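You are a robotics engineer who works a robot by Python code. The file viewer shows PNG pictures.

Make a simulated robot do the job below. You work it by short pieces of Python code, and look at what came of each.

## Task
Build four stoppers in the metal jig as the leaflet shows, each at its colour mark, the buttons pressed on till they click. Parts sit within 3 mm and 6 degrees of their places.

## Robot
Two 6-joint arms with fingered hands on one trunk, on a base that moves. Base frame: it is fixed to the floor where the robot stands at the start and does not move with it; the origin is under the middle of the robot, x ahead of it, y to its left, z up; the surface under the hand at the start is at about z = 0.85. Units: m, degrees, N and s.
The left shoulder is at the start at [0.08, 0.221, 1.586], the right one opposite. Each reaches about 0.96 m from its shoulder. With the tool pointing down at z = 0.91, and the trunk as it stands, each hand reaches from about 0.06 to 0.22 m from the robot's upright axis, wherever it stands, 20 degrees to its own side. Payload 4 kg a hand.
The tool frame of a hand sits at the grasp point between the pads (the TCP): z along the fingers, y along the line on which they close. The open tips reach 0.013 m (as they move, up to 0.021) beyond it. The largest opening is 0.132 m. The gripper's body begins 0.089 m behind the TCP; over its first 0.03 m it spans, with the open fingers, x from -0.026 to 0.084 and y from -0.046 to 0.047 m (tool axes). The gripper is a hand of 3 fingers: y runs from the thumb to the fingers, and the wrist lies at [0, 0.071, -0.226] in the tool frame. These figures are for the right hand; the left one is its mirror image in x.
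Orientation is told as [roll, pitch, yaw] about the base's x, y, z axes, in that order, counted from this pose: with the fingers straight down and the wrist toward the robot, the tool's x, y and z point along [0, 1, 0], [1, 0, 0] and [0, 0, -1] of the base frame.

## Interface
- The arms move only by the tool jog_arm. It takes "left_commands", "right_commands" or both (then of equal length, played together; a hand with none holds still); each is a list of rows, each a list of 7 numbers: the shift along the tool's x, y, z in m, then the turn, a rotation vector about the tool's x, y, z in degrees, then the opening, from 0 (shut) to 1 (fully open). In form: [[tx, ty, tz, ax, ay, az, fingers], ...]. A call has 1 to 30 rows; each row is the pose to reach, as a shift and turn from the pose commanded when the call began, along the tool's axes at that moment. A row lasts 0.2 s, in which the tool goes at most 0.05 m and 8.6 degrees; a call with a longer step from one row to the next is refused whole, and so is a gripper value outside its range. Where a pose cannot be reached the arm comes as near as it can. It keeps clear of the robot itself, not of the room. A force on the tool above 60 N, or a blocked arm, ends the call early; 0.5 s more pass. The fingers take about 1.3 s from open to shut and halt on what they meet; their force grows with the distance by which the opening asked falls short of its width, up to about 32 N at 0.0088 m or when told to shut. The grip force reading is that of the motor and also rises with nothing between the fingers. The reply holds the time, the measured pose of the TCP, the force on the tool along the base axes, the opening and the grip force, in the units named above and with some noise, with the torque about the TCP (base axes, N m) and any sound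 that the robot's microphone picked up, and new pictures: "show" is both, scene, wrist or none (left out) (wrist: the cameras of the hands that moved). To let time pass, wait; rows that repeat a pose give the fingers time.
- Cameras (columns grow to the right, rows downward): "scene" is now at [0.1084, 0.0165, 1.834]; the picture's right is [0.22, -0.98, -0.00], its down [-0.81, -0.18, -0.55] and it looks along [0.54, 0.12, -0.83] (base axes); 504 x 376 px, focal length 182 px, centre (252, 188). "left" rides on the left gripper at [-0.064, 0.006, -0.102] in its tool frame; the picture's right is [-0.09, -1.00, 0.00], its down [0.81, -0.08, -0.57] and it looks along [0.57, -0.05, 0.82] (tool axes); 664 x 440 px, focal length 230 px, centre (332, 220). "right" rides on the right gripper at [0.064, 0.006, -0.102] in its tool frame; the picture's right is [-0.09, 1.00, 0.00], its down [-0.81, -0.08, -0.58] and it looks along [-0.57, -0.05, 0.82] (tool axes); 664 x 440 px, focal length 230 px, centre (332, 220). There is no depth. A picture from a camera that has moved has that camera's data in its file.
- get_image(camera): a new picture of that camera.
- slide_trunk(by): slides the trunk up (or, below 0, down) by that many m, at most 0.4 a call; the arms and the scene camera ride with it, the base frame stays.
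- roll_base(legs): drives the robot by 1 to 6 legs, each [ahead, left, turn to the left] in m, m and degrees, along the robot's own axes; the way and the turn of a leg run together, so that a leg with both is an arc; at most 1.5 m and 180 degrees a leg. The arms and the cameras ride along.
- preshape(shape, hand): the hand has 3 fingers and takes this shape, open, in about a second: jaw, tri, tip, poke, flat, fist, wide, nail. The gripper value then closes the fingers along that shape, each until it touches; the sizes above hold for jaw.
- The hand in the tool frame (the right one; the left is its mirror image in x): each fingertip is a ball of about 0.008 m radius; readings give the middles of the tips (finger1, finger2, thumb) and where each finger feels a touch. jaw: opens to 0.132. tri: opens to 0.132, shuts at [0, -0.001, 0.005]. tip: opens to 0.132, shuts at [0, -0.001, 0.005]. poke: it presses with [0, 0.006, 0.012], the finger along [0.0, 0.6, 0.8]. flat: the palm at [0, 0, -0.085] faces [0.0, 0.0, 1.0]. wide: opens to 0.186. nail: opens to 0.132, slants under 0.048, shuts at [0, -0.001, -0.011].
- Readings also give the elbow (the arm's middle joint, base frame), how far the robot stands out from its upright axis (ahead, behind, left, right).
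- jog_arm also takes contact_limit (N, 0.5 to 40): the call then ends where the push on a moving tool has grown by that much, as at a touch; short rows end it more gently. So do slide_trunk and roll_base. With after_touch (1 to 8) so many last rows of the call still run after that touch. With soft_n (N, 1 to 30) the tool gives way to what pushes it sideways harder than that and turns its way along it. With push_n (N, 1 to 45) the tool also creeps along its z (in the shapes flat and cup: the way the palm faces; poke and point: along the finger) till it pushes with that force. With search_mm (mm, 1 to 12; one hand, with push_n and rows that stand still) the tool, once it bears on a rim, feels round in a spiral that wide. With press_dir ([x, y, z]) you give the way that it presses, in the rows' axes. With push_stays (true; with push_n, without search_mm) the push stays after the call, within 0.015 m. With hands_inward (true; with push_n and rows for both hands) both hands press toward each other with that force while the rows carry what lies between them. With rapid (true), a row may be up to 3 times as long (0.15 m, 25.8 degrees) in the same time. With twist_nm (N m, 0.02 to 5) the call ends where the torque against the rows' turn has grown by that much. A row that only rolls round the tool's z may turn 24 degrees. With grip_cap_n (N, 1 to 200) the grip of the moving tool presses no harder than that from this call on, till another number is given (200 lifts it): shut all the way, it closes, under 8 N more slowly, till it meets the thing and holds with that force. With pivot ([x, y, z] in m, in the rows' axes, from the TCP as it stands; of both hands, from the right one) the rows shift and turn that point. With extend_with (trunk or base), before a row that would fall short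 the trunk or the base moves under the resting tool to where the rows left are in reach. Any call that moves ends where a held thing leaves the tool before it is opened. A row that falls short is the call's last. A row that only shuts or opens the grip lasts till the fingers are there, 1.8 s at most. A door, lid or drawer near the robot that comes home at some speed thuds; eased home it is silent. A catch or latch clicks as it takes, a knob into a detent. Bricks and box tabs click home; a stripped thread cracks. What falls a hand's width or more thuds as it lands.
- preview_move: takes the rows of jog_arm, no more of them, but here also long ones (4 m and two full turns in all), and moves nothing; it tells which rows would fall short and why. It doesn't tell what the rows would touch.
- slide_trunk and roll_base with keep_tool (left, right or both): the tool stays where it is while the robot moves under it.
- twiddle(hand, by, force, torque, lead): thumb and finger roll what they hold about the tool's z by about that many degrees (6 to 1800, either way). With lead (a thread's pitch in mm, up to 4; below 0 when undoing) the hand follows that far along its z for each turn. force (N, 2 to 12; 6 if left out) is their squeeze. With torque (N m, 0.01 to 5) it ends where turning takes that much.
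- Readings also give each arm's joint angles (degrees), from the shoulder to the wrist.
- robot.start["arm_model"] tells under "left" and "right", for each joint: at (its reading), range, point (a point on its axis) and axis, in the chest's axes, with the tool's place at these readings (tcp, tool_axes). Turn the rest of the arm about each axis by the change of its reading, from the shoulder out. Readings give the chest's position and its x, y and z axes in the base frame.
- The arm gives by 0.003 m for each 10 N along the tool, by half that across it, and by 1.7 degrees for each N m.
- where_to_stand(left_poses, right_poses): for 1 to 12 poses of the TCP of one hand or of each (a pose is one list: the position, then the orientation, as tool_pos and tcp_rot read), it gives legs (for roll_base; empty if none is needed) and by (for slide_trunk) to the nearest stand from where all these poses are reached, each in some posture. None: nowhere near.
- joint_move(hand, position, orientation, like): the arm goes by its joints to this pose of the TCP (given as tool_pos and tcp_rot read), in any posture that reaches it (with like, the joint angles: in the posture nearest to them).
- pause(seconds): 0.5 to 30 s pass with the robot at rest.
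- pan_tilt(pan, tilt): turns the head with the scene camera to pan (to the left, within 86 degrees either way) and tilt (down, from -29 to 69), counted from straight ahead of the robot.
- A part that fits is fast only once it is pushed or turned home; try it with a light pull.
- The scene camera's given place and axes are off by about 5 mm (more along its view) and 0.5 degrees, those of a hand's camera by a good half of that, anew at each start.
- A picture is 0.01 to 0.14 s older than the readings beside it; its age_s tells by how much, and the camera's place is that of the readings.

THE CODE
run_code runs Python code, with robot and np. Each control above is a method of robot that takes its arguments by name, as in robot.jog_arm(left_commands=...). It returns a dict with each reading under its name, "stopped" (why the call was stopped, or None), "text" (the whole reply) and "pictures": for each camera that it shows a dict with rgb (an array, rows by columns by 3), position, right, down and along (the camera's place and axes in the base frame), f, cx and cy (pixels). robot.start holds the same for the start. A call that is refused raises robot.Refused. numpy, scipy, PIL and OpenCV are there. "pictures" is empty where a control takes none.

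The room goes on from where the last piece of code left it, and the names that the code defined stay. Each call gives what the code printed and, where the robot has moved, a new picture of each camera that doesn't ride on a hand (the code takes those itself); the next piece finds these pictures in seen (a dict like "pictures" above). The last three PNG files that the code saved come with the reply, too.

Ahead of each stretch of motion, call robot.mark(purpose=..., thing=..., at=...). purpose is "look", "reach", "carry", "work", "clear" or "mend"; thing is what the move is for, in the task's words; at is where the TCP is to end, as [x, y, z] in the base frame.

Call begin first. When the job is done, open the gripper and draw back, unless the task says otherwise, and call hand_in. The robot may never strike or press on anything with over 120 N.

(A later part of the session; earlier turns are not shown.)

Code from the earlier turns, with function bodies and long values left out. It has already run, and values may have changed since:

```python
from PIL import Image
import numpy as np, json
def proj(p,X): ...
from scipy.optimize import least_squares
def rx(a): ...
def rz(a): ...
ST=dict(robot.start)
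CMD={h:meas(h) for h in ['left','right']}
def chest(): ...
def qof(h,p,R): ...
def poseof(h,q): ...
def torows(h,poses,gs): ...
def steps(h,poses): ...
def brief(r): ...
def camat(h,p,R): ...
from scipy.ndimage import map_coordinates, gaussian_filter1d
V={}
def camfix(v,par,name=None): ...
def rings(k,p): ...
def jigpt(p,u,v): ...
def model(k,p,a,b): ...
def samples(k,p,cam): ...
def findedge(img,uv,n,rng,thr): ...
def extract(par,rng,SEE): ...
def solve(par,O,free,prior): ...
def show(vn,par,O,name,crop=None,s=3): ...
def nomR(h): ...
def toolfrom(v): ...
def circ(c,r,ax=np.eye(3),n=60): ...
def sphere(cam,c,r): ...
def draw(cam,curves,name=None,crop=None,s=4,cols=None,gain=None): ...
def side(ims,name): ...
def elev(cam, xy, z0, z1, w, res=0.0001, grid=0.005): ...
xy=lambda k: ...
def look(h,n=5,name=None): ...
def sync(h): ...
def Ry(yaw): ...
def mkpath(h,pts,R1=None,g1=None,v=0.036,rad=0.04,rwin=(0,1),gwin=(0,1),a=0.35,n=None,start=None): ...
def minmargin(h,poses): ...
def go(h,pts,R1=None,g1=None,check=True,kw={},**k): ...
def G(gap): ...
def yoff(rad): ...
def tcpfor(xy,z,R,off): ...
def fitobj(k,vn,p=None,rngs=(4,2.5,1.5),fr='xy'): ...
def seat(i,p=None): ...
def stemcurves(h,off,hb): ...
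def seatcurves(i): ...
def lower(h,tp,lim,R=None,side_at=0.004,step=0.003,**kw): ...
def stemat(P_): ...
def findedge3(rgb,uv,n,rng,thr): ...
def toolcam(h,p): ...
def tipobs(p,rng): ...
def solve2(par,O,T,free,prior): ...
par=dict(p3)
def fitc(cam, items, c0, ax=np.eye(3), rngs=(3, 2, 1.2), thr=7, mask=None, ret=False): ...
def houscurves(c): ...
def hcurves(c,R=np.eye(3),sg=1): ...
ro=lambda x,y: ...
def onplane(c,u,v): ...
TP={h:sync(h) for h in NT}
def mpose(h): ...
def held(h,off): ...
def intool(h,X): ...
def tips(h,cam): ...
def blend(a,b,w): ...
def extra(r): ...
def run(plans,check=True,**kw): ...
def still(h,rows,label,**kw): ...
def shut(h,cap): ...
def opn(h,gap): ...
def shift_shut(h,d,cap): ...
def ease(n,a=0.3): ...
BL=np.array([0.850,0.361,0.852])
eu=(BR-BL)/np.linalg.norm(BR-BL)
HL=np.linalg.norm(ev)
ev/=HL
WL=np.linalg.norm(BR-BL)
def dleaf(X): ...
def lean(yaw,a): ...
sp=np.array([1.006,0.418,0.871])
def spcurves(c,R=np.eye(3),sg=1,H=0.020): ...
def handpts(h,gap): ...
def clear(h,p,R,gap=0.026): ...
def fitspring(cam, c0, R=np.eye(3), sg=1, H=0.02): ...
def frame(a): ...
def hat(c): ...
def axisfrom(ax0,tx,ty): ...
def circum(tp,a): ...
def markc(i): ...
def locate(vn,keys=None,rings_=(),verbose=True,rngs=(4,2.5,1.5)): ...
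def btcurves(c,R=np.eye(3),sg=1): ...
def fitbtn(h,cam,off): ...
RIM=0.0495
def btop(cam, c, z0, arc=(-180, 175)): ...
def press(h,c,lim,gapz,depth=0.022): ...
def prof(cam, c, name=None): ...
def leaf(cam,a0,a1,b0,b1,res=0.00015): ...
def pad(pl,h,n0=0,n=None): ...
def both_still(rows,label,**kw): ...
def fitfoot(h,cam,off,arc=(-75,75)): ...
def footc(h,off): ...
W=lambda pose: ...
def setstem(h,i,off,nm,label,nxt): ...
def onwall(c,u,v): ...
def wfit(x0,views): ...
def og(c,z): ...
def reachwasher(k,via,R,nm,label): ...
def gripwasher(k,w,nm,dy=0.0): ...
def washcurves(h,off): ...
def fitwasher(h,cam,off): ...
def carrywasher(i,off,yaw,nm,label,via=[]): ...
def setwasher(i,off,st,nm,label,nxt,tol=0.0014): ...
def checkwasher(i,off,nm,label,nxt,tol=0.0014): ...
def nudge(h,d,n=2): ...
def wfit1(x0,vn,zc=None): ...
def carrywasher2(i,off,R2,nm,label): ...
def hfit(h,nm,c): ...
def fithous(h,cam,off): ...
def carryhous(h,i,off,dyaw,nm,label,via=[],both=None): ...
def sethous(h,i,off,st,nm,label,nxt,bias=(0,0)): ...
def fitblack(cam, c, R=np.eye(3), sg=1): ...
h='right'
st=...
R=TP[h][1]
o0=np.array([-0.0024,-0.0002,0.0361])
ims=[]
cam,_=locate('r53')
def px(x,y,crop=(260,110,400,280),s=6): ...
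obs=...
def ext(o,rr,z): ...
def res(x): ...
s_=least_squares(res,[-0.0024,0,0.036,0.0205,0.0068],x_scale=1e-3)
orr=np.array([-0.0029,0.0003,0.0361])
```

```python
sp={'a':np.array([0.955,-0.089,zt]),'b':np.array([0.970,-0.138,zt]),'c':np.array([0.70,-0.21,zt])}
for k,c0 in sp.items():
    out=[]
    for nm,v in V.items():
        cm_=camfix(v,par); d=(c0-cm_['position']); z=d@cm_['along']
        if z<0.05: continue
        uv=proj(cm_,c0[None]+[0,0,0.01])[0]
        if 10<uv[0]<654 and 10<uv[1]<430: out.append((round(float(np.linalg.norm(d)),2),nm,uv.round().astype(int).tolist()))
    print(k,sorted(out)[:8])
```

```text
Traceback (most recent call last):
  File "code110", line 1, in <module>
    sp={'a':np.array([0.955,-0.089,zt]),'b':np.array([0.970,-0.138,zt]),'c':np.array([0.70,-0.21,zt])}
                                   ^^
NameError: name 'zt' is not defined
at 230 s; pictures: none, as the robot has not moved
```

```python
print({k:v for k,v in par.items()} if hasattr(par,'items') else par)
zt=0.8518
sp={'a':np.array([0.955,-0.089,zt]),'b':np.array([0.970,-0.138,zt]),'c':np.array([0.70,-0.21,zt])}
for k,c0 in sp.items():
    out=[]
    for nm,v in V.items():
        cm_=camfix(v,par); d=(c0-cm_['position']); z=d@cm_['along']
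        if z<0.05: continue
        uv=proj(cm_,c0[None]+[0,0,0.01])[0]
        if 10<uv[0]<654 and 10<uv[1]<430: out.append((round(float(np.linalg.norm(d)),2),nm,uv.round().astype(int).tolist()))
    print(k,sorted(out)[:8])
```

```text
{'zt': np.float64(0.8518017167528252), 'rd': np.float64(0.019057735420988462), 'td': np.float64(0.0015428072445529063), 'rb': np.float64(0.019422686851663644), 'hb': np.float64(0.01712039621665759), 'cb': 0.0012, 'rw': np.float64(0.019018254792792354), 'zw': np.float64(0.008922934833193261), 'tw': np.float64(0.0032224714008177303), 'jx': np.float64(0.6945585886753183), 'jy': np.float64(0.3036643502077245), 'jth': np.float64(0.10996424502259936), 'jp': np.float64(0.09013875728182999), 'jz': np.float64(0.011721357564326077), 'mo': -0.0423, 'ml': np.float64(0.02487837732829913), 'mw': np.float64(0.006879359141794794), 'jl': 0.19, 'jf': -0.052, 'jb': 0.042, 'S1x': np.float64(0.7819066588549497), 'S1y': np.float64(0.4076413971206623), 'S2x': np.float64(0.7867732374621561), 'S2y': np.float64(0.25675581785713875), 'S3x': np.float64(0.6987348127111308), 'S3y': np.float64(-0.0010538587514871034), 'S4x': np.float64(1.0383894705218755), 'S4y': np.float64(-0.11852042259549807), 'B1x': np.float64(0.8408694704209267), 'B1y': np.float64(0.4093468912610831), 'B2x': np.float64(0.7911729850962826), 'B2y': np.float64(0.3348571934806514), 'B3x': np.float64(0.8017841042535394), 'B3y': np.float64(0.13268892825380657), 'B4x': np.float64(0.7236727312270413), 'B4y': np.float64(-0.13205719391589515), 'W1x': np.float64(0.7736925657079763), 'W1y': np.float64(0.04011739315893595), 'W2x': np.float64(0.782352719682422), 'W2y': np.float64(-0.05348942749670322), 'W4x': np.float64(0.8033935473526531), 'W4y': np.float64(-0.22935140750892727), 'cl0': np.float64(6.965890230205857e-05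), 'cl1': np.float64(0.001476224421861227), 'cl2': np.float64(0.003347349771818459), 'cl3': np.float64(0.0004748656605321657), 'cl4': np.float64(0.0005530172759734822), 'cl5': np.float64(0.004137819132267425), 'cr0': np.float64(-0.0033016620538961006), 'cr1': np.float64(-0.0016533983539363498), 'cr2': np.float64(-0.0007144403541530154), 'cr3': np.float64(-0.0015516589393654602), 'cr4': np.float64(-0.00032760814692441324), 'cr5': np.float64(0.004136305180942782), 'rt': np.float64(0.00833515141933772), 'rh': 0.0035}
a [(0.16, 'r17', [513, 129]), (0.16, 'r18', [508, 129]), (0.19, 'r16', [464, 116]), (0.21, 'r45', [325, 285]), (0.21, 'r46', [325, 285]), (0.21, 'r51', [494, 245]), (0.21, 'r52', [494, 245]), (0.23, 'r44', [323, 257])]
b [(0.13, 'r17', [443, 62]), (0.13, 'r18', [438, 62]), (0.17, 'r16', [408, 66]), (0.18, 'r51', [433, 229]), (0.18, 'r52', [433, 228]), (0.21, 'r45', [263, 280]), (0.21, 'r46', [263, 279]), (0.21, 'r50', [418, 204])]
c [(0.38, 'r0', [358, 182]), (0.62, 'l35', [57, 393]), (0.62, 'l36', [51, 401]), (0.62, 'l37', [51, 401]), (0.62, 'l44a', [88, 390]), (0.62, 'l44b', [88, 390]), (0.64, 'l43', [109, 359]), (0.73, 'l1', [51, 222])]
at 230 s; pictures: none, as the robot has not moved
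```

```python
ims=[]
for k,views in (('a',['r17','r45','r51']),('b',['r17','r45','r51']),('c',['r0'])):
    for nm in views:
        cm_=camfix(V[nm],par); f=fitspring(cm_,sp[k],H=0.021); f=fitspring(cm_,f[0],H=0.021); print(k,nm,f)
        uv=proj(cm_,f[0][None]+[0,0,0.01])[0].astype(int)
        ims.append(draw(cm_,spcurves(f[0],H=0.021),None,crop=(uv[0]-35,uv[1]-35,uv[0]+35,uv[1]+35),s=5))
o=Image.new('RGB',(1400,700))
for i,im in enumerate(ims): o.paste(im,((i%4)*350,(i//4)*350))
o.save('s.png')
Image.fromarray(V['r51']['rgb']).rotate(180).resize((1328,880),Image.BICUBIC).save('t.png')
```

```text
a r17 (array([ 0.9565, -0.0891,  0.8518]), 80, 0.44)
a r45 (array([ 0.954 , -0.0916,  0.8518]), 81, 0.25)
a r51 (array([ 0.9551, -0.0866,  0.8518]), 26, 0.58)
b r17 (array([ 0.969 , -0.1382,  0.8518]), 46, 0.62)
b r45 (array([ 0.9694, -0.1383,  0.8518]), 78, 0.46)
b r51 (array([ 0.9708, -0.1372,  0.8518]), 46, 0.43)
c r0 (array([ 0.6983, -0.2139,  0.8518]), 62, 0.25)
at 230 s; pictures: s.png, t.png
```

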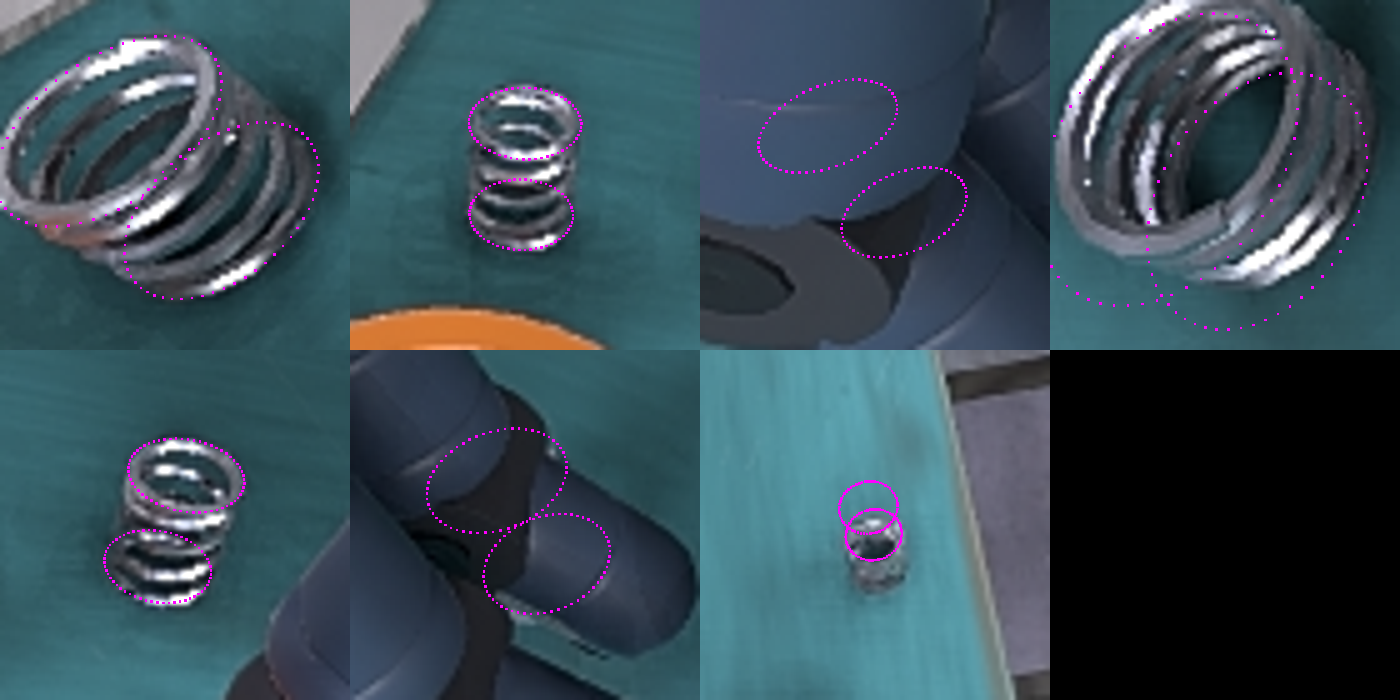

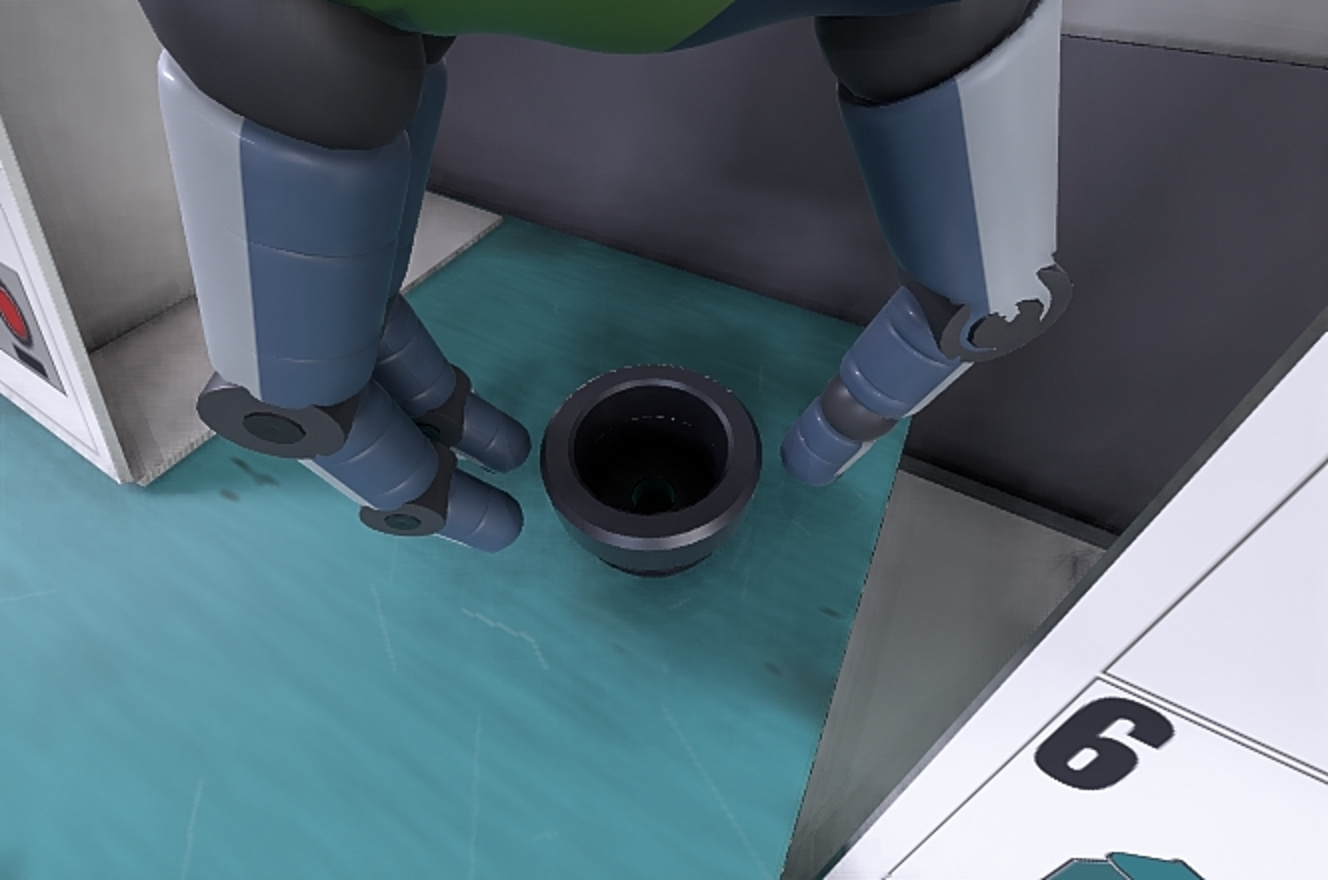

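```python
def springsearch(cam,c0,R=0.012,step=0.003,H=0.021):
    # score: grey (low saturation) coverage of the projected cylinder
    a=cam['rgb'].astype(float); m=(a[...,0]/(a[...,1]+1e-3)); best=[]
    t=np.radians(np.arange(0,360,10.))
    for dx in np.arange(-R,R+1e-9,0.0005):
        for dy in np.arange(-R,R+1e-9,0.0005):
            c=np.array(c0)+[dx,dy,0]
            Pn=np.concatenate([c+np.stack([0.008*np.cos(t),0.008*np.sin(t),0*t+z],1) for z in (0.001,0.006,0.0105,0.015,H-.001)])
            uv=proj(cam,Pn); s=np.clip(map_coordinates(m,[uv[:,1]-.5,uv[:,0]-.5],order=1,mode='nearest'),0.5,0.95).mean()
            best.append((s,c))
    s,c=max(best,key=lambda q:q[0]); return c,s
ims=[]
for k,views in (('a',['r17','r45','r44']),('b',['r17','r16','r45','r44']),('c',['r0'])):
    for nm in views:
        cm_=camfix(V[nm],par); c,sc=springsearch(cm_,sp[k]); f=fitspring(cm_,c,H=0.021); print(k,nm,c,round(sc,2),f)
        uv=proj(cm_,c[None]+[0,0,0.01])[0].astype(int)
        ims.append(draw(cm_,spcurves(c,H=0.021),None,crop=(uv[0]-35,uv[1]-35,uv[0]+35,uv[1]+35),s=5))
o=Image.new('RGB',(1400,700))
for i,im in enumerate(ims): o.paste(im,((i%4)*350,(i//4)*350))
o.save('s.png')
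Image.fromarray(V['r45']['rgb']).rotate(180).resize((1328,880),Image.BICUBIC).save('t.png')
```

```text
a r17 [ 0.956  -0.089   0.8518] 0.91 (array([ 0.9564, -0.0891,  0.8518]), 80, 0.45)
a r45 [ 0.9535 -0.0915  0.8518] 0.9 (array([ 0.954 , -0.0916,  0.8518]), 82, 0.29)
a r44 [ 0.9525 -0.0905  0.8518] 0.91 (array([ 0.9536, -0.0902,  0.8518]), 71, 0.37)
b r17 [ 0.971  -0.136   0.8518] 0.92 (array([ 0.9707, -0.1362,  0.8518]), 87, 0.33)
b r16 [ 0.97   -0.137   0.8518] 0.93 (array([ 0.9701, -0.1374,  0.8518]), 80, 0.29)
b r45 [ 0.969  -0.1385  0.8518] 0.9 (array([ 0.9692, -0.1384,  0.8518]), 76, 0.35)
b r44 [ 0.968  -0.1375  0.8518] 0.92 (array([ 0.9679, -0.1375,  0.8518]), 61, 0.24)
c r0 [ 0.697  -0.203   0.8518] 0.85 (array([ 0.6964, -0.2016,  0.8518]), 78, 0.55)
at 230 s; pictures: s.png, t.png
```

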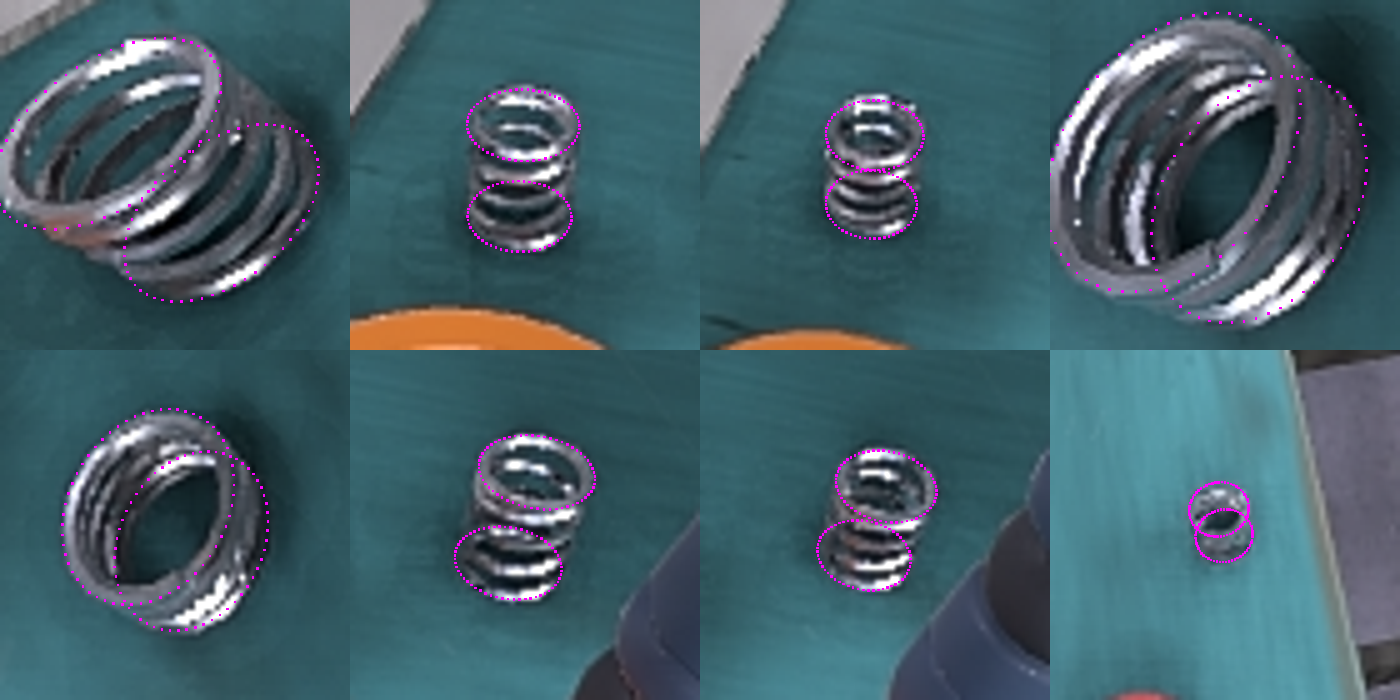

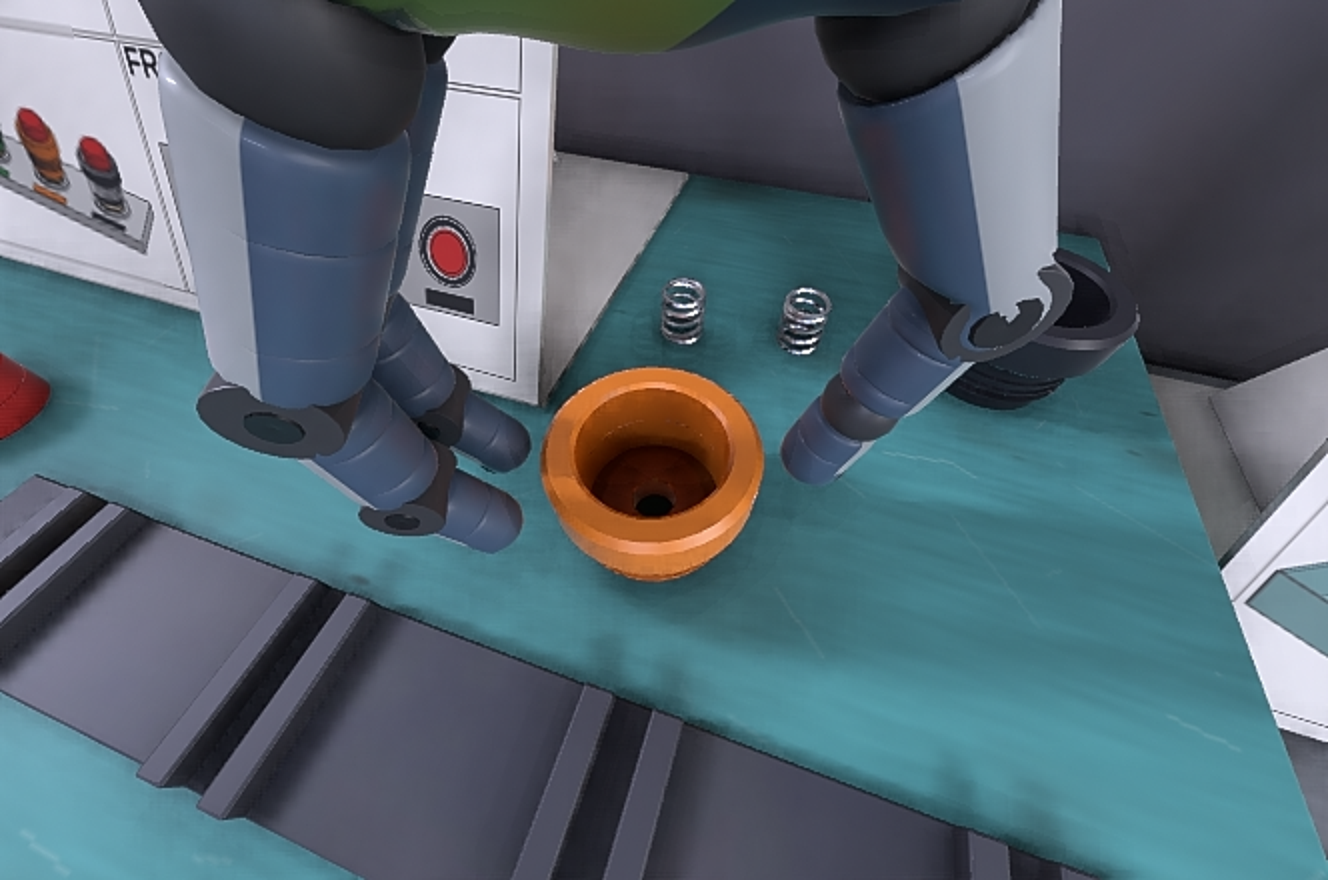

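```python
sp={'a':np.array([0.9548,-0.090,zt]),'b':np.array([0.9695,-0.1373,zt]),'c':np.array([0.697,-0.203,zt])}
h='right'; so=[0,yoff(.009),0.005]; print(so)
for k in 'abc':
    for yaw in (110,125,140,155,170):
        for a_ in ((0,-8,-12,-16) if k=='a' else (0,-6) if k=='b' else (0,)):
            R=lean(yaw,a_); p=tcpfor(sp[k],zt+0.0142,R,so)
            print(k,yaw,a_,np.minimum(clear(h,p,R,.026),clear(h,p+[0,0,.03],R,.026)),minmargin(h,[(p,R)]))
for i in (1,2,3):
    for yaw in (160,170,180,190,200):
        print(i,yaw,[(a_,int(minmargin(h,[(tcpfor(seat(i),0.926,lean(yaw,a_),so),lean(yaw,a_))])[0])) for a_ in (0,-8,-12,-16)])
```

```text
[0, np.float64(0.0019792027106038525), 0.005]
a 110 0 [-14   0  -1 117 104  93] [34]
a 110 -8 [-15  -1  13 123 117 118] [40]
a 110 -12 [-15   5  20 125 124 127] [44]
a 110 -16 [-15  11  27 126 130 136] [47]
a 125 0 [-16  -2   0 106  95  98] [43]
a 125 -8 [-14   9  16 111 106 115] [49]
a 125 -12 [-15  14  23 113 112 124] [53]
a 125 -16 [-12  19  31 116 118 132] [55]
a 140 0 [-16   0  -1  96  88  98] [38]
a 140 -8 [-15  12  17 100  98 112] [37]
a 140 -12 [-13  18  25 102 103 119] [36]
a 140 -16 [-10  25  33 104 108 126] [35]
a 155 0 [-11   4  -1  88  86  97] [20]
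a 155 -8 [ -6  17  17  91  93 108] [16]
a 155 -12 [ -4  23  26  92  96 113] [14]
a 155 -16 [ -1  30  35  94 100 117] [11]
a 170 0 [-1  9 -2 83 87 97] [-1]
a 170 -8 [  4  22  17  85  91 103] [-6]
a 170 -12 [  6  28  26  86  92 105] [-8]
a 170 -16 [  7  35  34  86  94 108] [-5]
b 110 0 [ 28  32  10 108  95  84] [39]
b 110 -6 [ 28  35  30 112 105 103] [43]
b 125 0 [26 30 26 96 85 89] [47]
b 125 -6 [ 28  35  46 100  94 102] [49]
b 140 0 [30 32 37 86 79 88] [32]
b 140 -6 [33 40 52 89 86 99] [31]
b 155 0 [37 39 41 79 76 88] [13]
b 155 -6 [40 49 55 81 82 96] [10]
b 170 0 [45 51 41 74 77 88] [-7]
b 170 -6 [50 61 56 75 80 92] [-4]
c 110 0 [213 232 242 386 373 362] [30]
c 125 0 [221 240 241 374 363 367] [25]
c 140 0 [226 233 241 364 357 366] [1]
c 155 0 [215 223 240 357 354 366] [9]
c 170 0 [204 216 240 352 355 366] [30]
1 160 [(0, 15), (-8, 21), (-12, 24), (-16, 27)]
1 170 [(0, 21), (-8, 27), (-12, 31), (-16, 34)]
1 180 [(0, 27), (-8, 33), (-12, 37), (-16, 41)]
1 190 [(0, 33), (-8, 39), (-12, 41), (-16, 40)]
1 200 [(0, 38), (-8, 40), (-12, 40), (-16, 40)]
2 160 [(0, 18), (-8, 24), (-12, 28), (-16, 32)]
2 170 [(0, 24), (-8, 31), (-12, 32), (-16, 31)]
2 180 [(0, 30), (-8, 32), (-12, 31), (-16, 30)]
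2 190 [(0, 35), (-8, 32), (-12, 30), (-16, 30)]
2 200 [(0, 32), (-8, 31), (-12, 30), (-16, 29)]
3 160 [(0, 24), (-8, 26), (-12, 24), (-16, 23)]
3 170 [(0, 28), (-8, 25), (-12, 23), (-16, 23)]
3 180 [(0, 26), (-8, 24), (-12, 23), (-16, 22)]
3 190 [(0, 25), (-8, 23), (-12, 23), (-16, 23)]
3 200 [(0, 21), (-8, 17), (-12, 15), (-16, 11)]
at 230 s; pictures: none, as the robot has not moved
```

```python
print(BL,eu,ev,WL,HL, (sp['a']-BL)@eu-WL)
for yaw in (140,150,155,160):
    for a_ in (-12,-18,-24):
        row=[]
        for px_ in (-10,-5,0,5,10):
            R=lean(yaw,a_)@rx(np.radians(px_)); p=tcpfor(sp['a'],zt+0.0142,R,so)
            row.append((px_,int(clear(h,p,R,.024).min()),int(minmargin(h,[(p,R)])[0])))
        print(yaw,a_,row)
edge=np.array([BL+eu*WL+ev*t for t in np.linspace(0,HL,80)])
ims=[]
for nm in ('r45','r51','r16','r17'):
    cm_=camfix(V[nm],par); ok=((edge-cm_['position'])@cm_['along'])>0.03
    ims.append(draw(cm_,[edge[ok]],None,crop=(0,0,664,440),s=1))
o=Image.new('RGB',(1328,880))
for i,im in enumerate(ims): o.paste(im,((i%2)*664,(i//2)*440))
o.save('s.png')
```

```text
[0.85  0.361 0.852] [ 0.1039 -0.9946  0.    ] [0.4816 0.0503 0.875 ] 0.42329304270209783 0.3025254212936556 0.03615745702385986
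140 -12 [(-10, -6, 28), (-5, -9, 32), (0, -13, 36), (5, -15, 41), (10, -16, 48)]
140 -18 [(-10, -2, 26), (-5, -5, 30), (0, -8, 34), (5, -11, 40), (10, -13, 47)]
140 -24 [(-10, 1, 22), (-5, -2, 26), (0, -5, 31), (5, -8, 38), (10, -10, 46)]
150 -12 [(-10, -1, 16), (-5, -4, 18), (0, -6, 21), (5, -8, 26), (10, -10, 31)]
150 -18 [(-10, 2, 13), (-5, 0, 15), (0, -3, 18), (5, -5, 22), (10, -8, 28)]
150 -24 [(-10, 6, 9), (-5, 3, 11), (0, 0, 14), (5, -3, 18), (10, -5, 23)]
155 -12 [(-10, 1, 10), (-5, -1, 12), (0, -3, 14), (5, -5, 17), (10, -7, 21)]
155 -18 [(-10, 5, 6), (-5, 2, 8), (0, 0, 10), (5, -2, 13), (10, -5, 17)]
155 -24 [(-10, 8, 2), (-5, 5, 4), (0, 3, 6), (5, 1, 8), (10, -2, 11)]
160 -12 [(-10, 3, 3), (-5, 2, 5), (0, 0, 6), (5, -2, 8), (10, -4, 11)]
160 -18 [(-10, 7, 0), (-5, 5, 1), (0, 3, 2), (5, 1, 4), (10, -1, 6)]
160 -24 [(-10, 10, -4), (-5, 8, -3), (0, 6, -2), (5, 4, -1), (10, 2, 0)]
at 230 s; pictures: s.png
```

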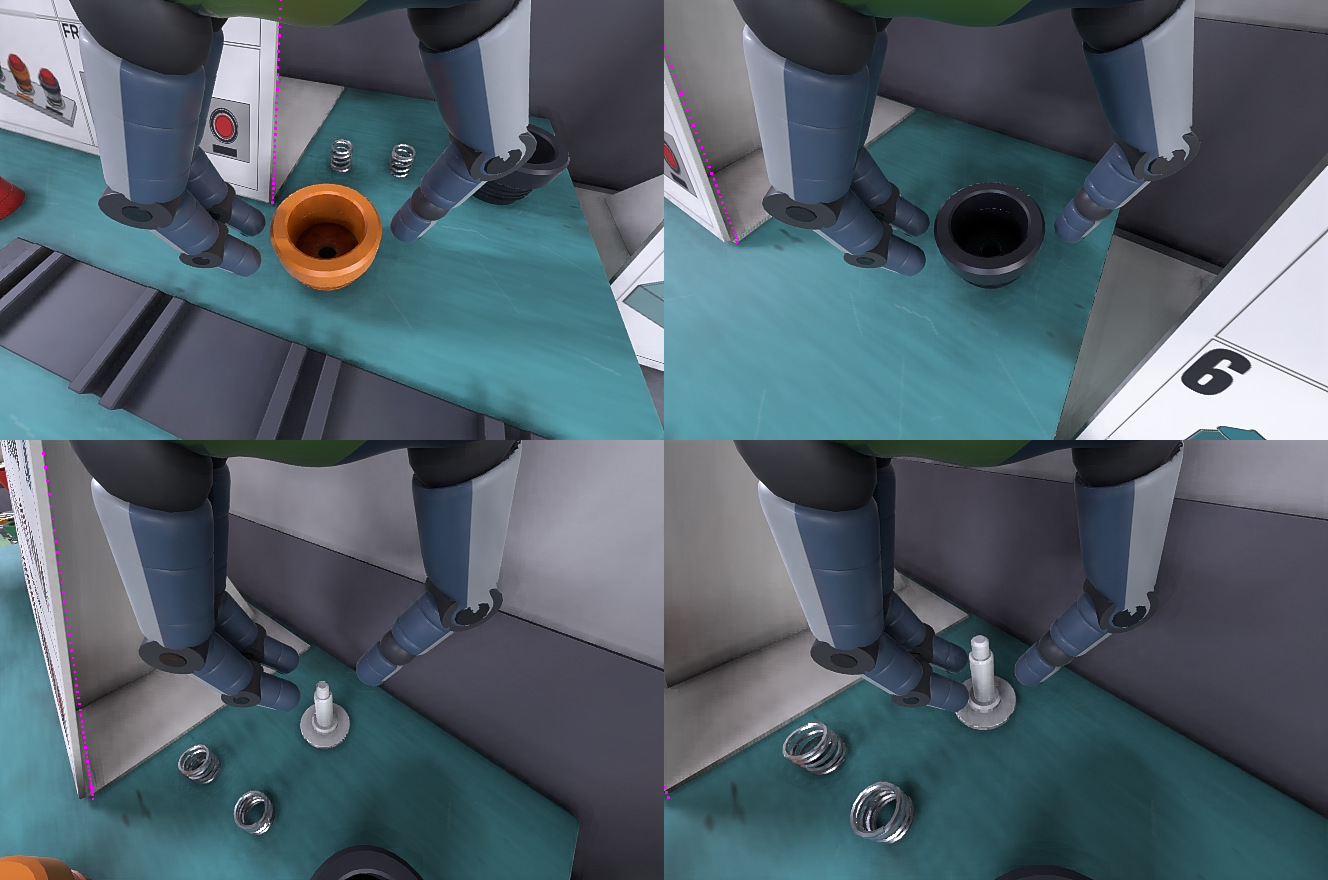

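```python
h='right'; so=np.array([0,yoff(.009),0.005])
def tospring(k,R,via,nm,up=0.965,hov=0.028,gwin=(0.25,0.85),rwin=(0.15,0.88)):
    p0,_=CMD[h]; gp=tcpfor(sp[k],zt+0.0150,R,so); hp=gp-R[:,2]*hov
    robot.mark(purpose='reach',thing='spring',at=gp.tolist())
    pl=mkpath(h,[[p0[0],p0[1],up]]+via+[hp-R[:,2]*0.045,hp],R,G(0.026),v=0.04,rad=0.03,rwin=rwin,gwin=gwin,a=0.26)
    cl=np.array([clear(h,p,R_,g_*0.132) for (p,R_),g_ in zip(*pl)]); print(minmargin(h,pl[0]),cl.min(0))
    assert cl.min()>8
    run({h:pl}); return seespring(k,nm)
def seespring(k,nm):
    cam=look(h,name=nm); c,sc=springsearch(cam,sp[k],R=0.008); f=fitspring(cam,c,H=0.021); print(c,f,'in tool',intool(h,f[0]+[0,0,0.0142]),'cmd-meas',CMD[h][0]-TP[h][0])
    uv=proj(cam,f[0][None]+[0,0,0.01])[0].astype(int)
    draw(cam,spcurves(f[0],H=0.021),'r.png',crop=(uv[0]-90,uv[1]-70,uv[0]+90,uv[1]+90),s=5)
    return f[0]
Rc=Ry(115)
cs=tospring('c',Rc,[],'r55')
```

```text
[30 26 21 18 16 15 14 13 13 14 16 18 23 25 25] [116 166 192 294 304 315]
right hand would fall short: row 11, 12, 13, 14, 15 (row 11: the arm would meet the robot's body; short by 0.03 m and 5.0 degrees; the last pose is in reach with the trunk moved by -0.1 m; with extend_with the robot looks for a place from which the rows are in reach)
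right fingertips at the last pose, as now bent (base frame): [[0.671, -0.171, 0.895], [0.693, -0.161, 0.895], [0.719, -0.245, 0.897]]
right [30 26 21 18 16 15 14 13 13 14 16 18 23 25 25]
Traceback (most recent call last):
  File "code116", line 15, in <module>
    cs=tospring('c',Rc,[],'r55')
  File "code116", line 8, in tospring
    run({h:pl}); return seespring(k,nm)
    ~~~^^^^^^^^
  File "code40", line 20, in run
    raise RuntimeError('preview')
RuntimeError: preview
at 230 s; pictures: scene
```

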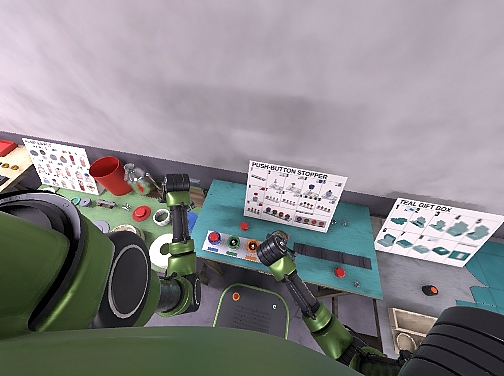

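```python
def pv(h,pl):
    return robot.preview_move(**{h+'_commands':torows(h,*pl)})['text'].split('\n')[0][:200]
p0,_=CMD[h]
for yaw in (70,80,90,100,108,125,135):
    R=Ry(yaw); gp=tcpfor(sp['c'],zt+0.0150,R,so); hp=gp-R[:,2]*0.028
    pl=mkpath(h,[[p0[0],p0[1],0.965],hp-R[:,2]*0.045,gp],R,G(0.026),v=0.04,rad=0.03,rwin=(.15,.88),gwin=(.25,.85),a=0.26)
    print(yaw,minmargin(h,pl[0]),np.round(qof(h,gp,R)),pv(h,pl))
```

```text
70 [30 29 26 22 19 18 17 16 16 15 15 16 17 17 16 15 15 18 20 21 22 22] [ 26. -18.   0. 112. -40. -93. -93.] every row is in reach
80 [30 28 24 20 18 17 16 15 15 15 15 17 18 20 22 26 28 29 29] [  27.  -20.    0.  113.  -39.  -86. -100.] right hand would fall short: row 14, 15, 16, 17, 18, 19 (row 14: the arm would meet the robot's body; short by 0.027 m and 7.0 degrees; another posture of the arm reaches the last pose; with extend_wi
90 [30 27 22 19 17 16 15 14 14 15 16 18 21 27 30 32 32] [  27.  -22.    0.  115.  -38.  -79. -109.] right hand would fall short: row 12, 13, 14, 15, 16, 17 (row 12: the arm would meet the robot's body; short by 0.018 m and 4.0 degrees; another posture of the arm reaches the last pose; with extend_wi
100 [30 27 22 19 17 15 14 14 14 15 16 19 25 29 31 31] [  29.  -23.    0.  116.  -35.  -72. -118.] right hand would fall short: row 11, 12, 13, 14, 15, 16 (row 11: the arm would meet the robot's body; short by 0.014 m and 3.0 degrees; the last pose is in reach with the trunk moved by 0.05 m; with e
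108 [30 27 22 18 16 15 14 13 13 14 16 18 24 28 30 30] [  30.  -24.    0.  117.  -32.  -66. -126.] right hand would fall short: row 11, 12, 13, 14, 15, 16 (row 11: the arm would meet the robot's body; short by 0.023 m and 4.0 degrees; the last pose is in reach with the trunk moved by -0.1 m; with e
125 [30 27 22 18 16 14 13 12 12 13 14 17 22 24 25 25] [  34.  -26.    0.  118.  -20.  -56. -147.] right hand would fall short: row 11, 12, 13, 14, 15, 16 (row 11: the arm would meet the robot's body; short by 0.04 m and 5.0 degrees; the last pose is in reach with the trunk moved by 0.1 m; with ext
135 [30 27 22 18 16 14 13 12 12 13 14  8  8  9  9  9] [  37.  -27.    0.  118.  -11.  -52. -163.] right hand would fall short: row 10, 11, 12, 13, 14, 15, 16 (row 10: the arm would meet the robot's body; short by 0.011 m and 1.0 degrees; the last pose is in reach with the trunk moved by 0.1 m; wit
at 230 s; pictures: scene
```

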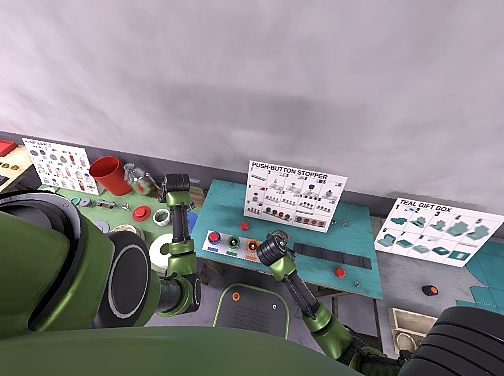

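```python
for yaw in (60,65,70,74):
    for dx in (0,-0.008):
        R=Ry(yaw); gp=tcpfor(sp['c']+[dx,0,0],zt+0.0130,R,so); hp=gp-R[:,2]*0.028
        pl=mkpath(h,[[p0[0],p0[1],0.965],hp-R[:,2]*0.045,gp],R,G(0.026),v=0.04,rad=0.03,rwin=(.15,.88),gwin=(.25,.85),a=0.26)
        print(yaw,dx,minmargin(h,pl[0]).min(),pv(h,pl))
for i in (1,2,3):
    print(i,[(yaw,int(minmargin(h,[(tcpfor(seat(i),0.926,Ry(yaw),so),Ry(yaw))])[0]),int(minmargin(h,[(tcpfor(seat(i),0.975,Ry(yaw),so),Ry(yaw))])[0])) for yaw in (110,120,130,140,150,160)])
print(ST['chest position'],ST['right_joint angles'],ST['right_elbow'],ST['trunk travel left (down, up)'])
```

```text
60 0 9 every row is in reach
60 -0.008 9 every row is in reach
65 0 12 every row is in reach
65 -0.008 13 every row is in reach
70 0 15 every row is in reach
70 -0.008 15 every row is in reach
74 0 15 every row is in reach
74 -0.008 15 right hand would fall short: row 15, 16, 17, 18, 19, 20, 21 (row 15: the arm would meet the robot's body; short by 0.013 m and 4.0 degrees; another posture of the arm reaches the last pose; with exten
1 [(110, -11, -18), (120, -7, -13), (130, -2, -8), (140, 4, -2), (150, 9, 4), (160, 15, 9)]
2 [(110, -11, -18), (120, -6, -12), (130, -1, -7), (140, 5, -1), (150, 11, 5), (160, 18, 11)]
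3 [(110, -7, -14), (120, -2, -8), (130, 4, -2), (140, 11, 4), (150, 17, 11), (160, 24, 17)]
[0.3756, 0.1664, 1.4781] [-48.2, -15.3, 0.0, 116.7, -36.1, -84.3, -115.7] [0.4422, -0.0985, 1.1047] [-0.73, 0.11]
at 230 s; pictures: scene
```

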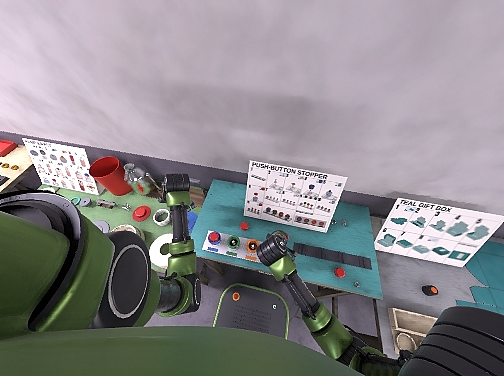

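```python
Rc=Ry(68)
cs=tospring('c',Rc,[],'r55')
```

```text
[30 29 26 23 20 19 18 17 16 16 16 15 14 13 12 11  9 13 15 17 17 17] [114 164 190 294 304 311]
right rows 22 at [ 0.6968 -0.2045  0.9009] [-0.2  -0.09 68.  ] off mm [0.5 0.3 1.1] F [-0.3, -1.1, -1.4] gap 0.025 grip 0.0
  t 235.4 stopped: None chest z 1.4781 []
[ 0.6975 -0.2035  0.8518] (array([ 0.6972, -0.2032,  0.8518]), 84, 0.5) in tool [0.0002 0.0013 0.0349] cmd-meas [-0.0004 -0.0003 -0.001 ]
at 235 s; pictures: scene, r.png
```

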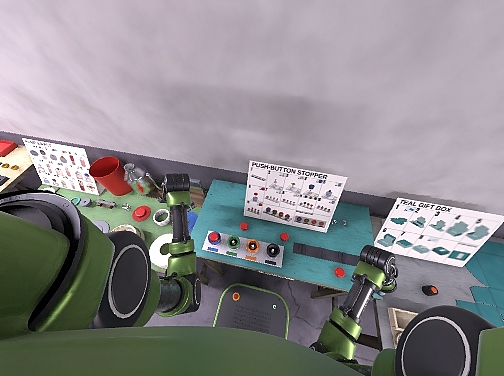

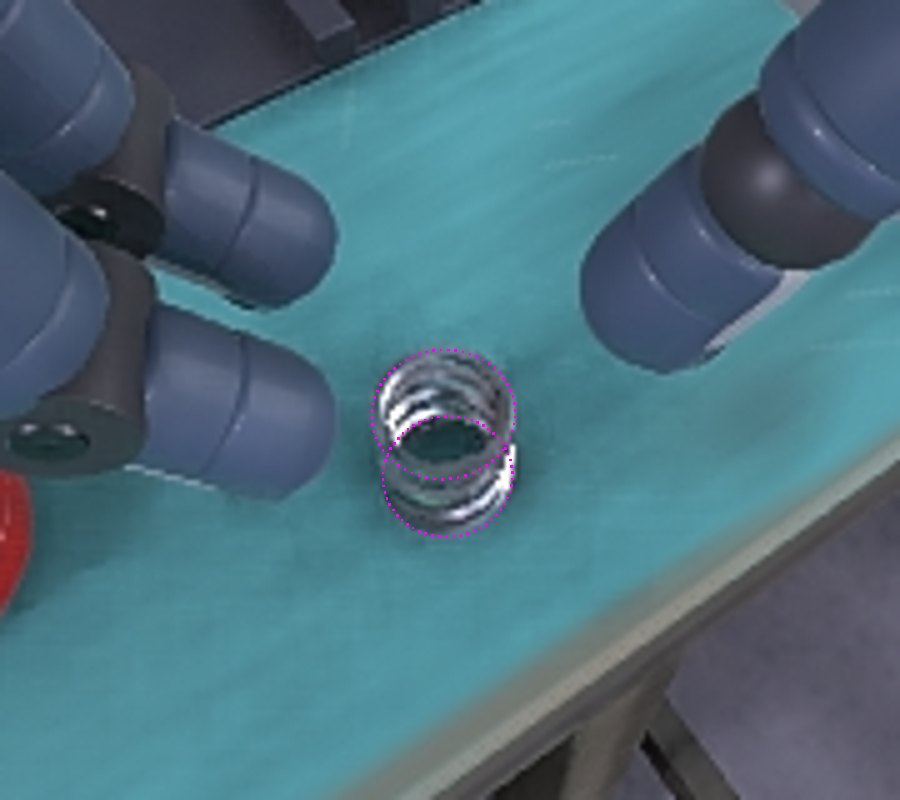

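```python
def gripspring(k,c,nm,zb=0.0155,lim=3):
    p0,R=CMD[h]; gp=tcpfor(c,zt+zb,R,so); e_=CMD[h][0]-TP[h][0]; gp[:2]+=0.6*e_[:2]
    pl=mkpath(h,[gp],R,G(0.023),n=6,a=0.3,gwin=(0.3,1.0))
    r=run({h:pl},contact_limit=lim)
    cam=look(h,name=nm); f=fitspring(cam,c,H=0.021); t=intool(h,f[0]+[0,0,0.0142]); print(f,'in tool',t)
    uv=proj(cam,f[0][None]+[0,0,0.01])[0].astype(int); kw=dict(crop=(uv[0]-70,uv[1]-70,uv[0]+70,uv[1]+70),s=5)
    ims=[draw(cam,spcurves(f[0],H=0.021),None,**kw)]
    if r['stopped'] is None and abs(t[0]-so[0])<0.0022 and abs(t[1]-so[1])<0.003:
        r=shut(h,6); cam=look(h,name=nm+'b'); g=fitspring(cam,f[0],H=0.021); print(g,'in tool',intool(h,g[0]),r.get(h+'_touch'))
        ims.append(draw(cam,spcurves(g[0],H=0.021),None,**kw)); f=g
    side(ims,'r.png'); return intool(h,f[0])
osp=gripspring('c',cs,'r56')
```

```text
right rows 6 at [ 0.6961 -0.2067  0.8731] [-0.19 -0.1  67.92] off mm [-0.  -1.5  0.8] F [1.1, -0.3, -0.1] gap 0.0233 grip 0.0
  t 237.6 stopped: None chest z 1.4771 []
(array([ 0.6985, -0.2034,  0.8518]), 68, 0.6) in tool [-0.001   0.0039  0.0071]
shut [ 0.696  -0.2066  0.8732] off mm [-0.1 -1.2  0.8] gap 0.01 grip 4.1 F [-0.7, -0.7, 0.9] tips [[0.0124, 0.0134, 0.0054], [-0.0118, 0.0132, 0.006], [0.0003, -0.0137, 0.0043]] None ['right_touch: [[0.0066, 0.009, 0.0058], [-0.0071, 0.0077, 0.0062], [-0.0004, -0.007, 0.0033]]']
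(array([ 0.6976, -0.2016,  0.8518]), 54, 0.69) in tool [0.0005 0.0052 0.0214] [[0.0066, 0.009, 0.0058], [-0.0071, 0.0077, 0.0062], [-0.0004, -0.007, 0.0033]]
at 239 s; pictures: scene, r.png
```

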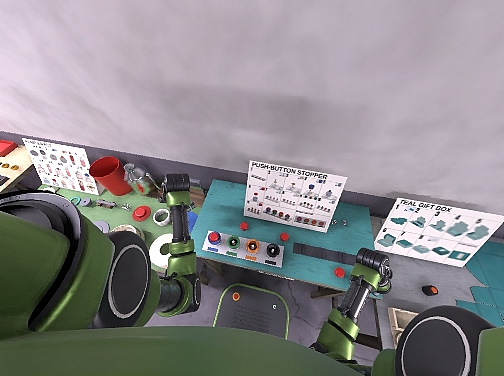

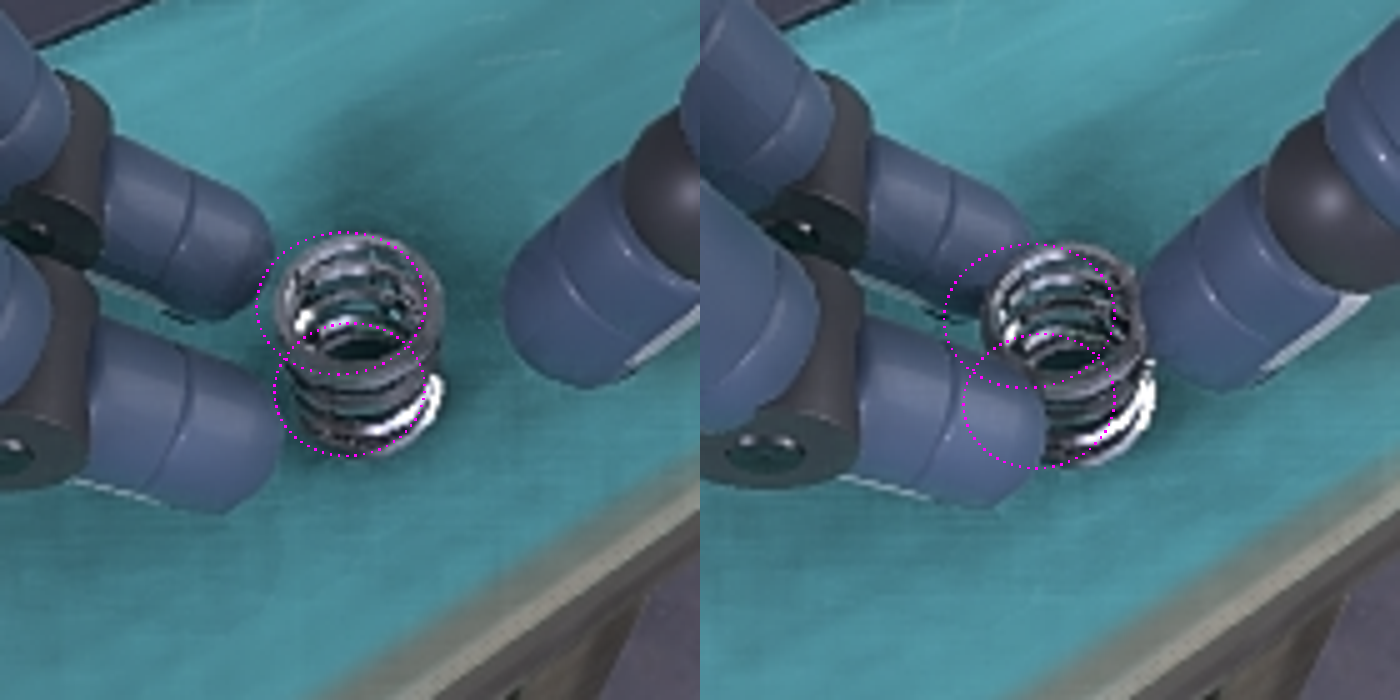

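```python
def fitrings(cam,c0,H=0.021,R=np.eye(3),wt=(1,0,-0.75)):
    top=fitc(cam,[(0.009,0,60,300)],np.array(c0)+R[:,2]*(H-0.001),R,rngs=(2,1.5,1.2),thr=5)
    bot=fitc(cam,[(0.009,0,-85,85)],np.array(c0)+R[:,2]*0.001,R,rngs=(2,1.5,1.2),thr=5)
    return top,bot
cam=camfix(V['r56b'],par); c0=held(h,[0.0003,0.0012,0.0205])
top,bot=fitrings(cam,c0); print(top,bot,intool(h,top[0]),intool(h,bot[0]))
uv=proj(cam,c0[None]+[0,0,0.01])[0].astype(int)
draw(cam,[circ(top[0],.009),circ(bot[0],.009)],'r.png',crop=(uv[0]-40,uv[1]-40,uv[0]+40,uv[1]+40),s=10)
```

```text
(array([ 0.6954, -0.2047,  0.8727]), 27, 0.29) (array([ 0.6952, -0.2053,  0.8537]), 21, 0.19) [0.0013 0.0015 0.0005] [0.0013 0.0009 0.0195]
at 239 s; pictures: r.png
```

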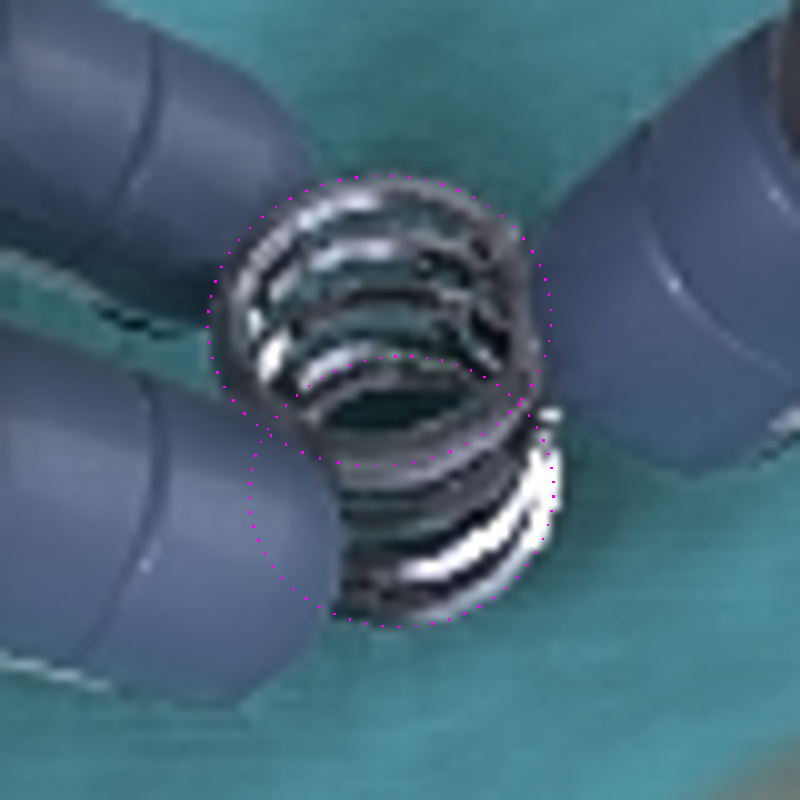

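```python
osp=np.array([0.0008,0.0009,0.0208])
def carryspring(i,R2,off,Rs,nm,via=[],lift=None,rwin=(.15,.9),top=0.968):
    # Rs: spring's axes in the tool frame (z up along the spring)
    S=seat(i); p0,Rn=CMD[h]; hp=tcpfor(S,S[2]+0.0505+0.0075,R2,off)
    robot.mark(purpose='carry',thing='spring onto the stem in the %s housing'%['blue','green','orange','black'][i],at=(hp-[0,0,0.009]).tolist())
    pl=mkpath(h,(lift or [[p0[0],p0[1],0.95]])+via+[[hp[0],hp[1],top],hp],R2,v=0.038,rad=0.03,rwin=rwin,a=0.24)
    cl=np.array([clear(h,p,R_,.012) for p,R_ in pl[0]]); print(minmargin(h,pl[0]),cl.min(0))
    run({h:pl}); return seeheld(i,off,Rs,nm)
def seeheld(i,off,Rs,nm,new=True):
    S=seat(i)
    if new: look(h,name=nm)
    cam,TP[h]=locate(nm); A=TP[h][1]@Rs; c0=held(h,off); top,bot=fitrings(cam,c0,R=A)
    rim=fitc(cam,[(0.0208,RIM,-75,75),(0.029,RIM-.0025,70,110),(0.029,RIM-.0025,-110,-70)],S,thr=4)
    print('foot-seat',c0-S,'rings',intool(h,top[0]),top[1:],intool(h,bot[0]),bot[1:],'rim',rim[0]-S,rim[1:],'cmd-true',CMD[h][0]-TP[h][0],ST[h+'_fingertips'])
    uv=proj(cam,c0[None])[0].astype(int); kw=dict(crop=(uv[0]-60,uv[1]-55,uv[0]+60,uv[1]+55),s=6)
    side([draw(cam,spcurves(c0,A,H=0.021)+[circ(S+[0,0,0.0505],0.004),circ(S+[0,0,RIM],0.0208),circ(S+[0,0,RIM-.0025],0.029)],None,cols=[(255,0,255)]*2+[(0,255,0)]*3,**kw),draw(cam,[],None,**kw)],'r.png')
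    return cam
RIM=0.0495
Rs=np.diag([1.,-1,-1])
cam=carryspring(3,Ry(156),osp,Rs,'r57')
```

```text
[20 18 15 11 12 12 13 13 13 13 13 13 14 16 18 17 18 19 19] [152 176 203 306 302 313]
right rows 19 at [0.711  0.1694 0.9423] [  0.19  -0.02 156.05] off mm [ 0.5 -0.3 -0. ] F [-0.1, 1.2, -0.3] gap 0.0098 grip 6.3
  t 243.1 stopped: None chest z 1.4779 ['right_touch: [[0.0066, 0.0081, 0.0051], [-0.0079, 0.0098, 0.0054], [-0.0001, -0.0069, 0.0047]]']
locate r57 shift mm [ 0.2  0.4 -0.2] +- [0.2 0.3 0.9] rot deg [ 0.01 -0.   -0.01] 40 res 0.13
foot-seat [0.0006 0.     0.0578] rings [0.0014 0.0014 0.0008] (37, 0.38) [-0.0003 -0.0003  0.0198] (19, 0.43) rim [0.0016 0.0003 0.    ] (41, 0.2) cmd-true [-0.0006 -0.0001  0.0002] [[0.0124, 0.0134, 0.0054], [-0.0118, 0.0132, 0.006], [0.0003, -0.0137, 0.0043]]
at 243 s; pictures: scene, r.png
```

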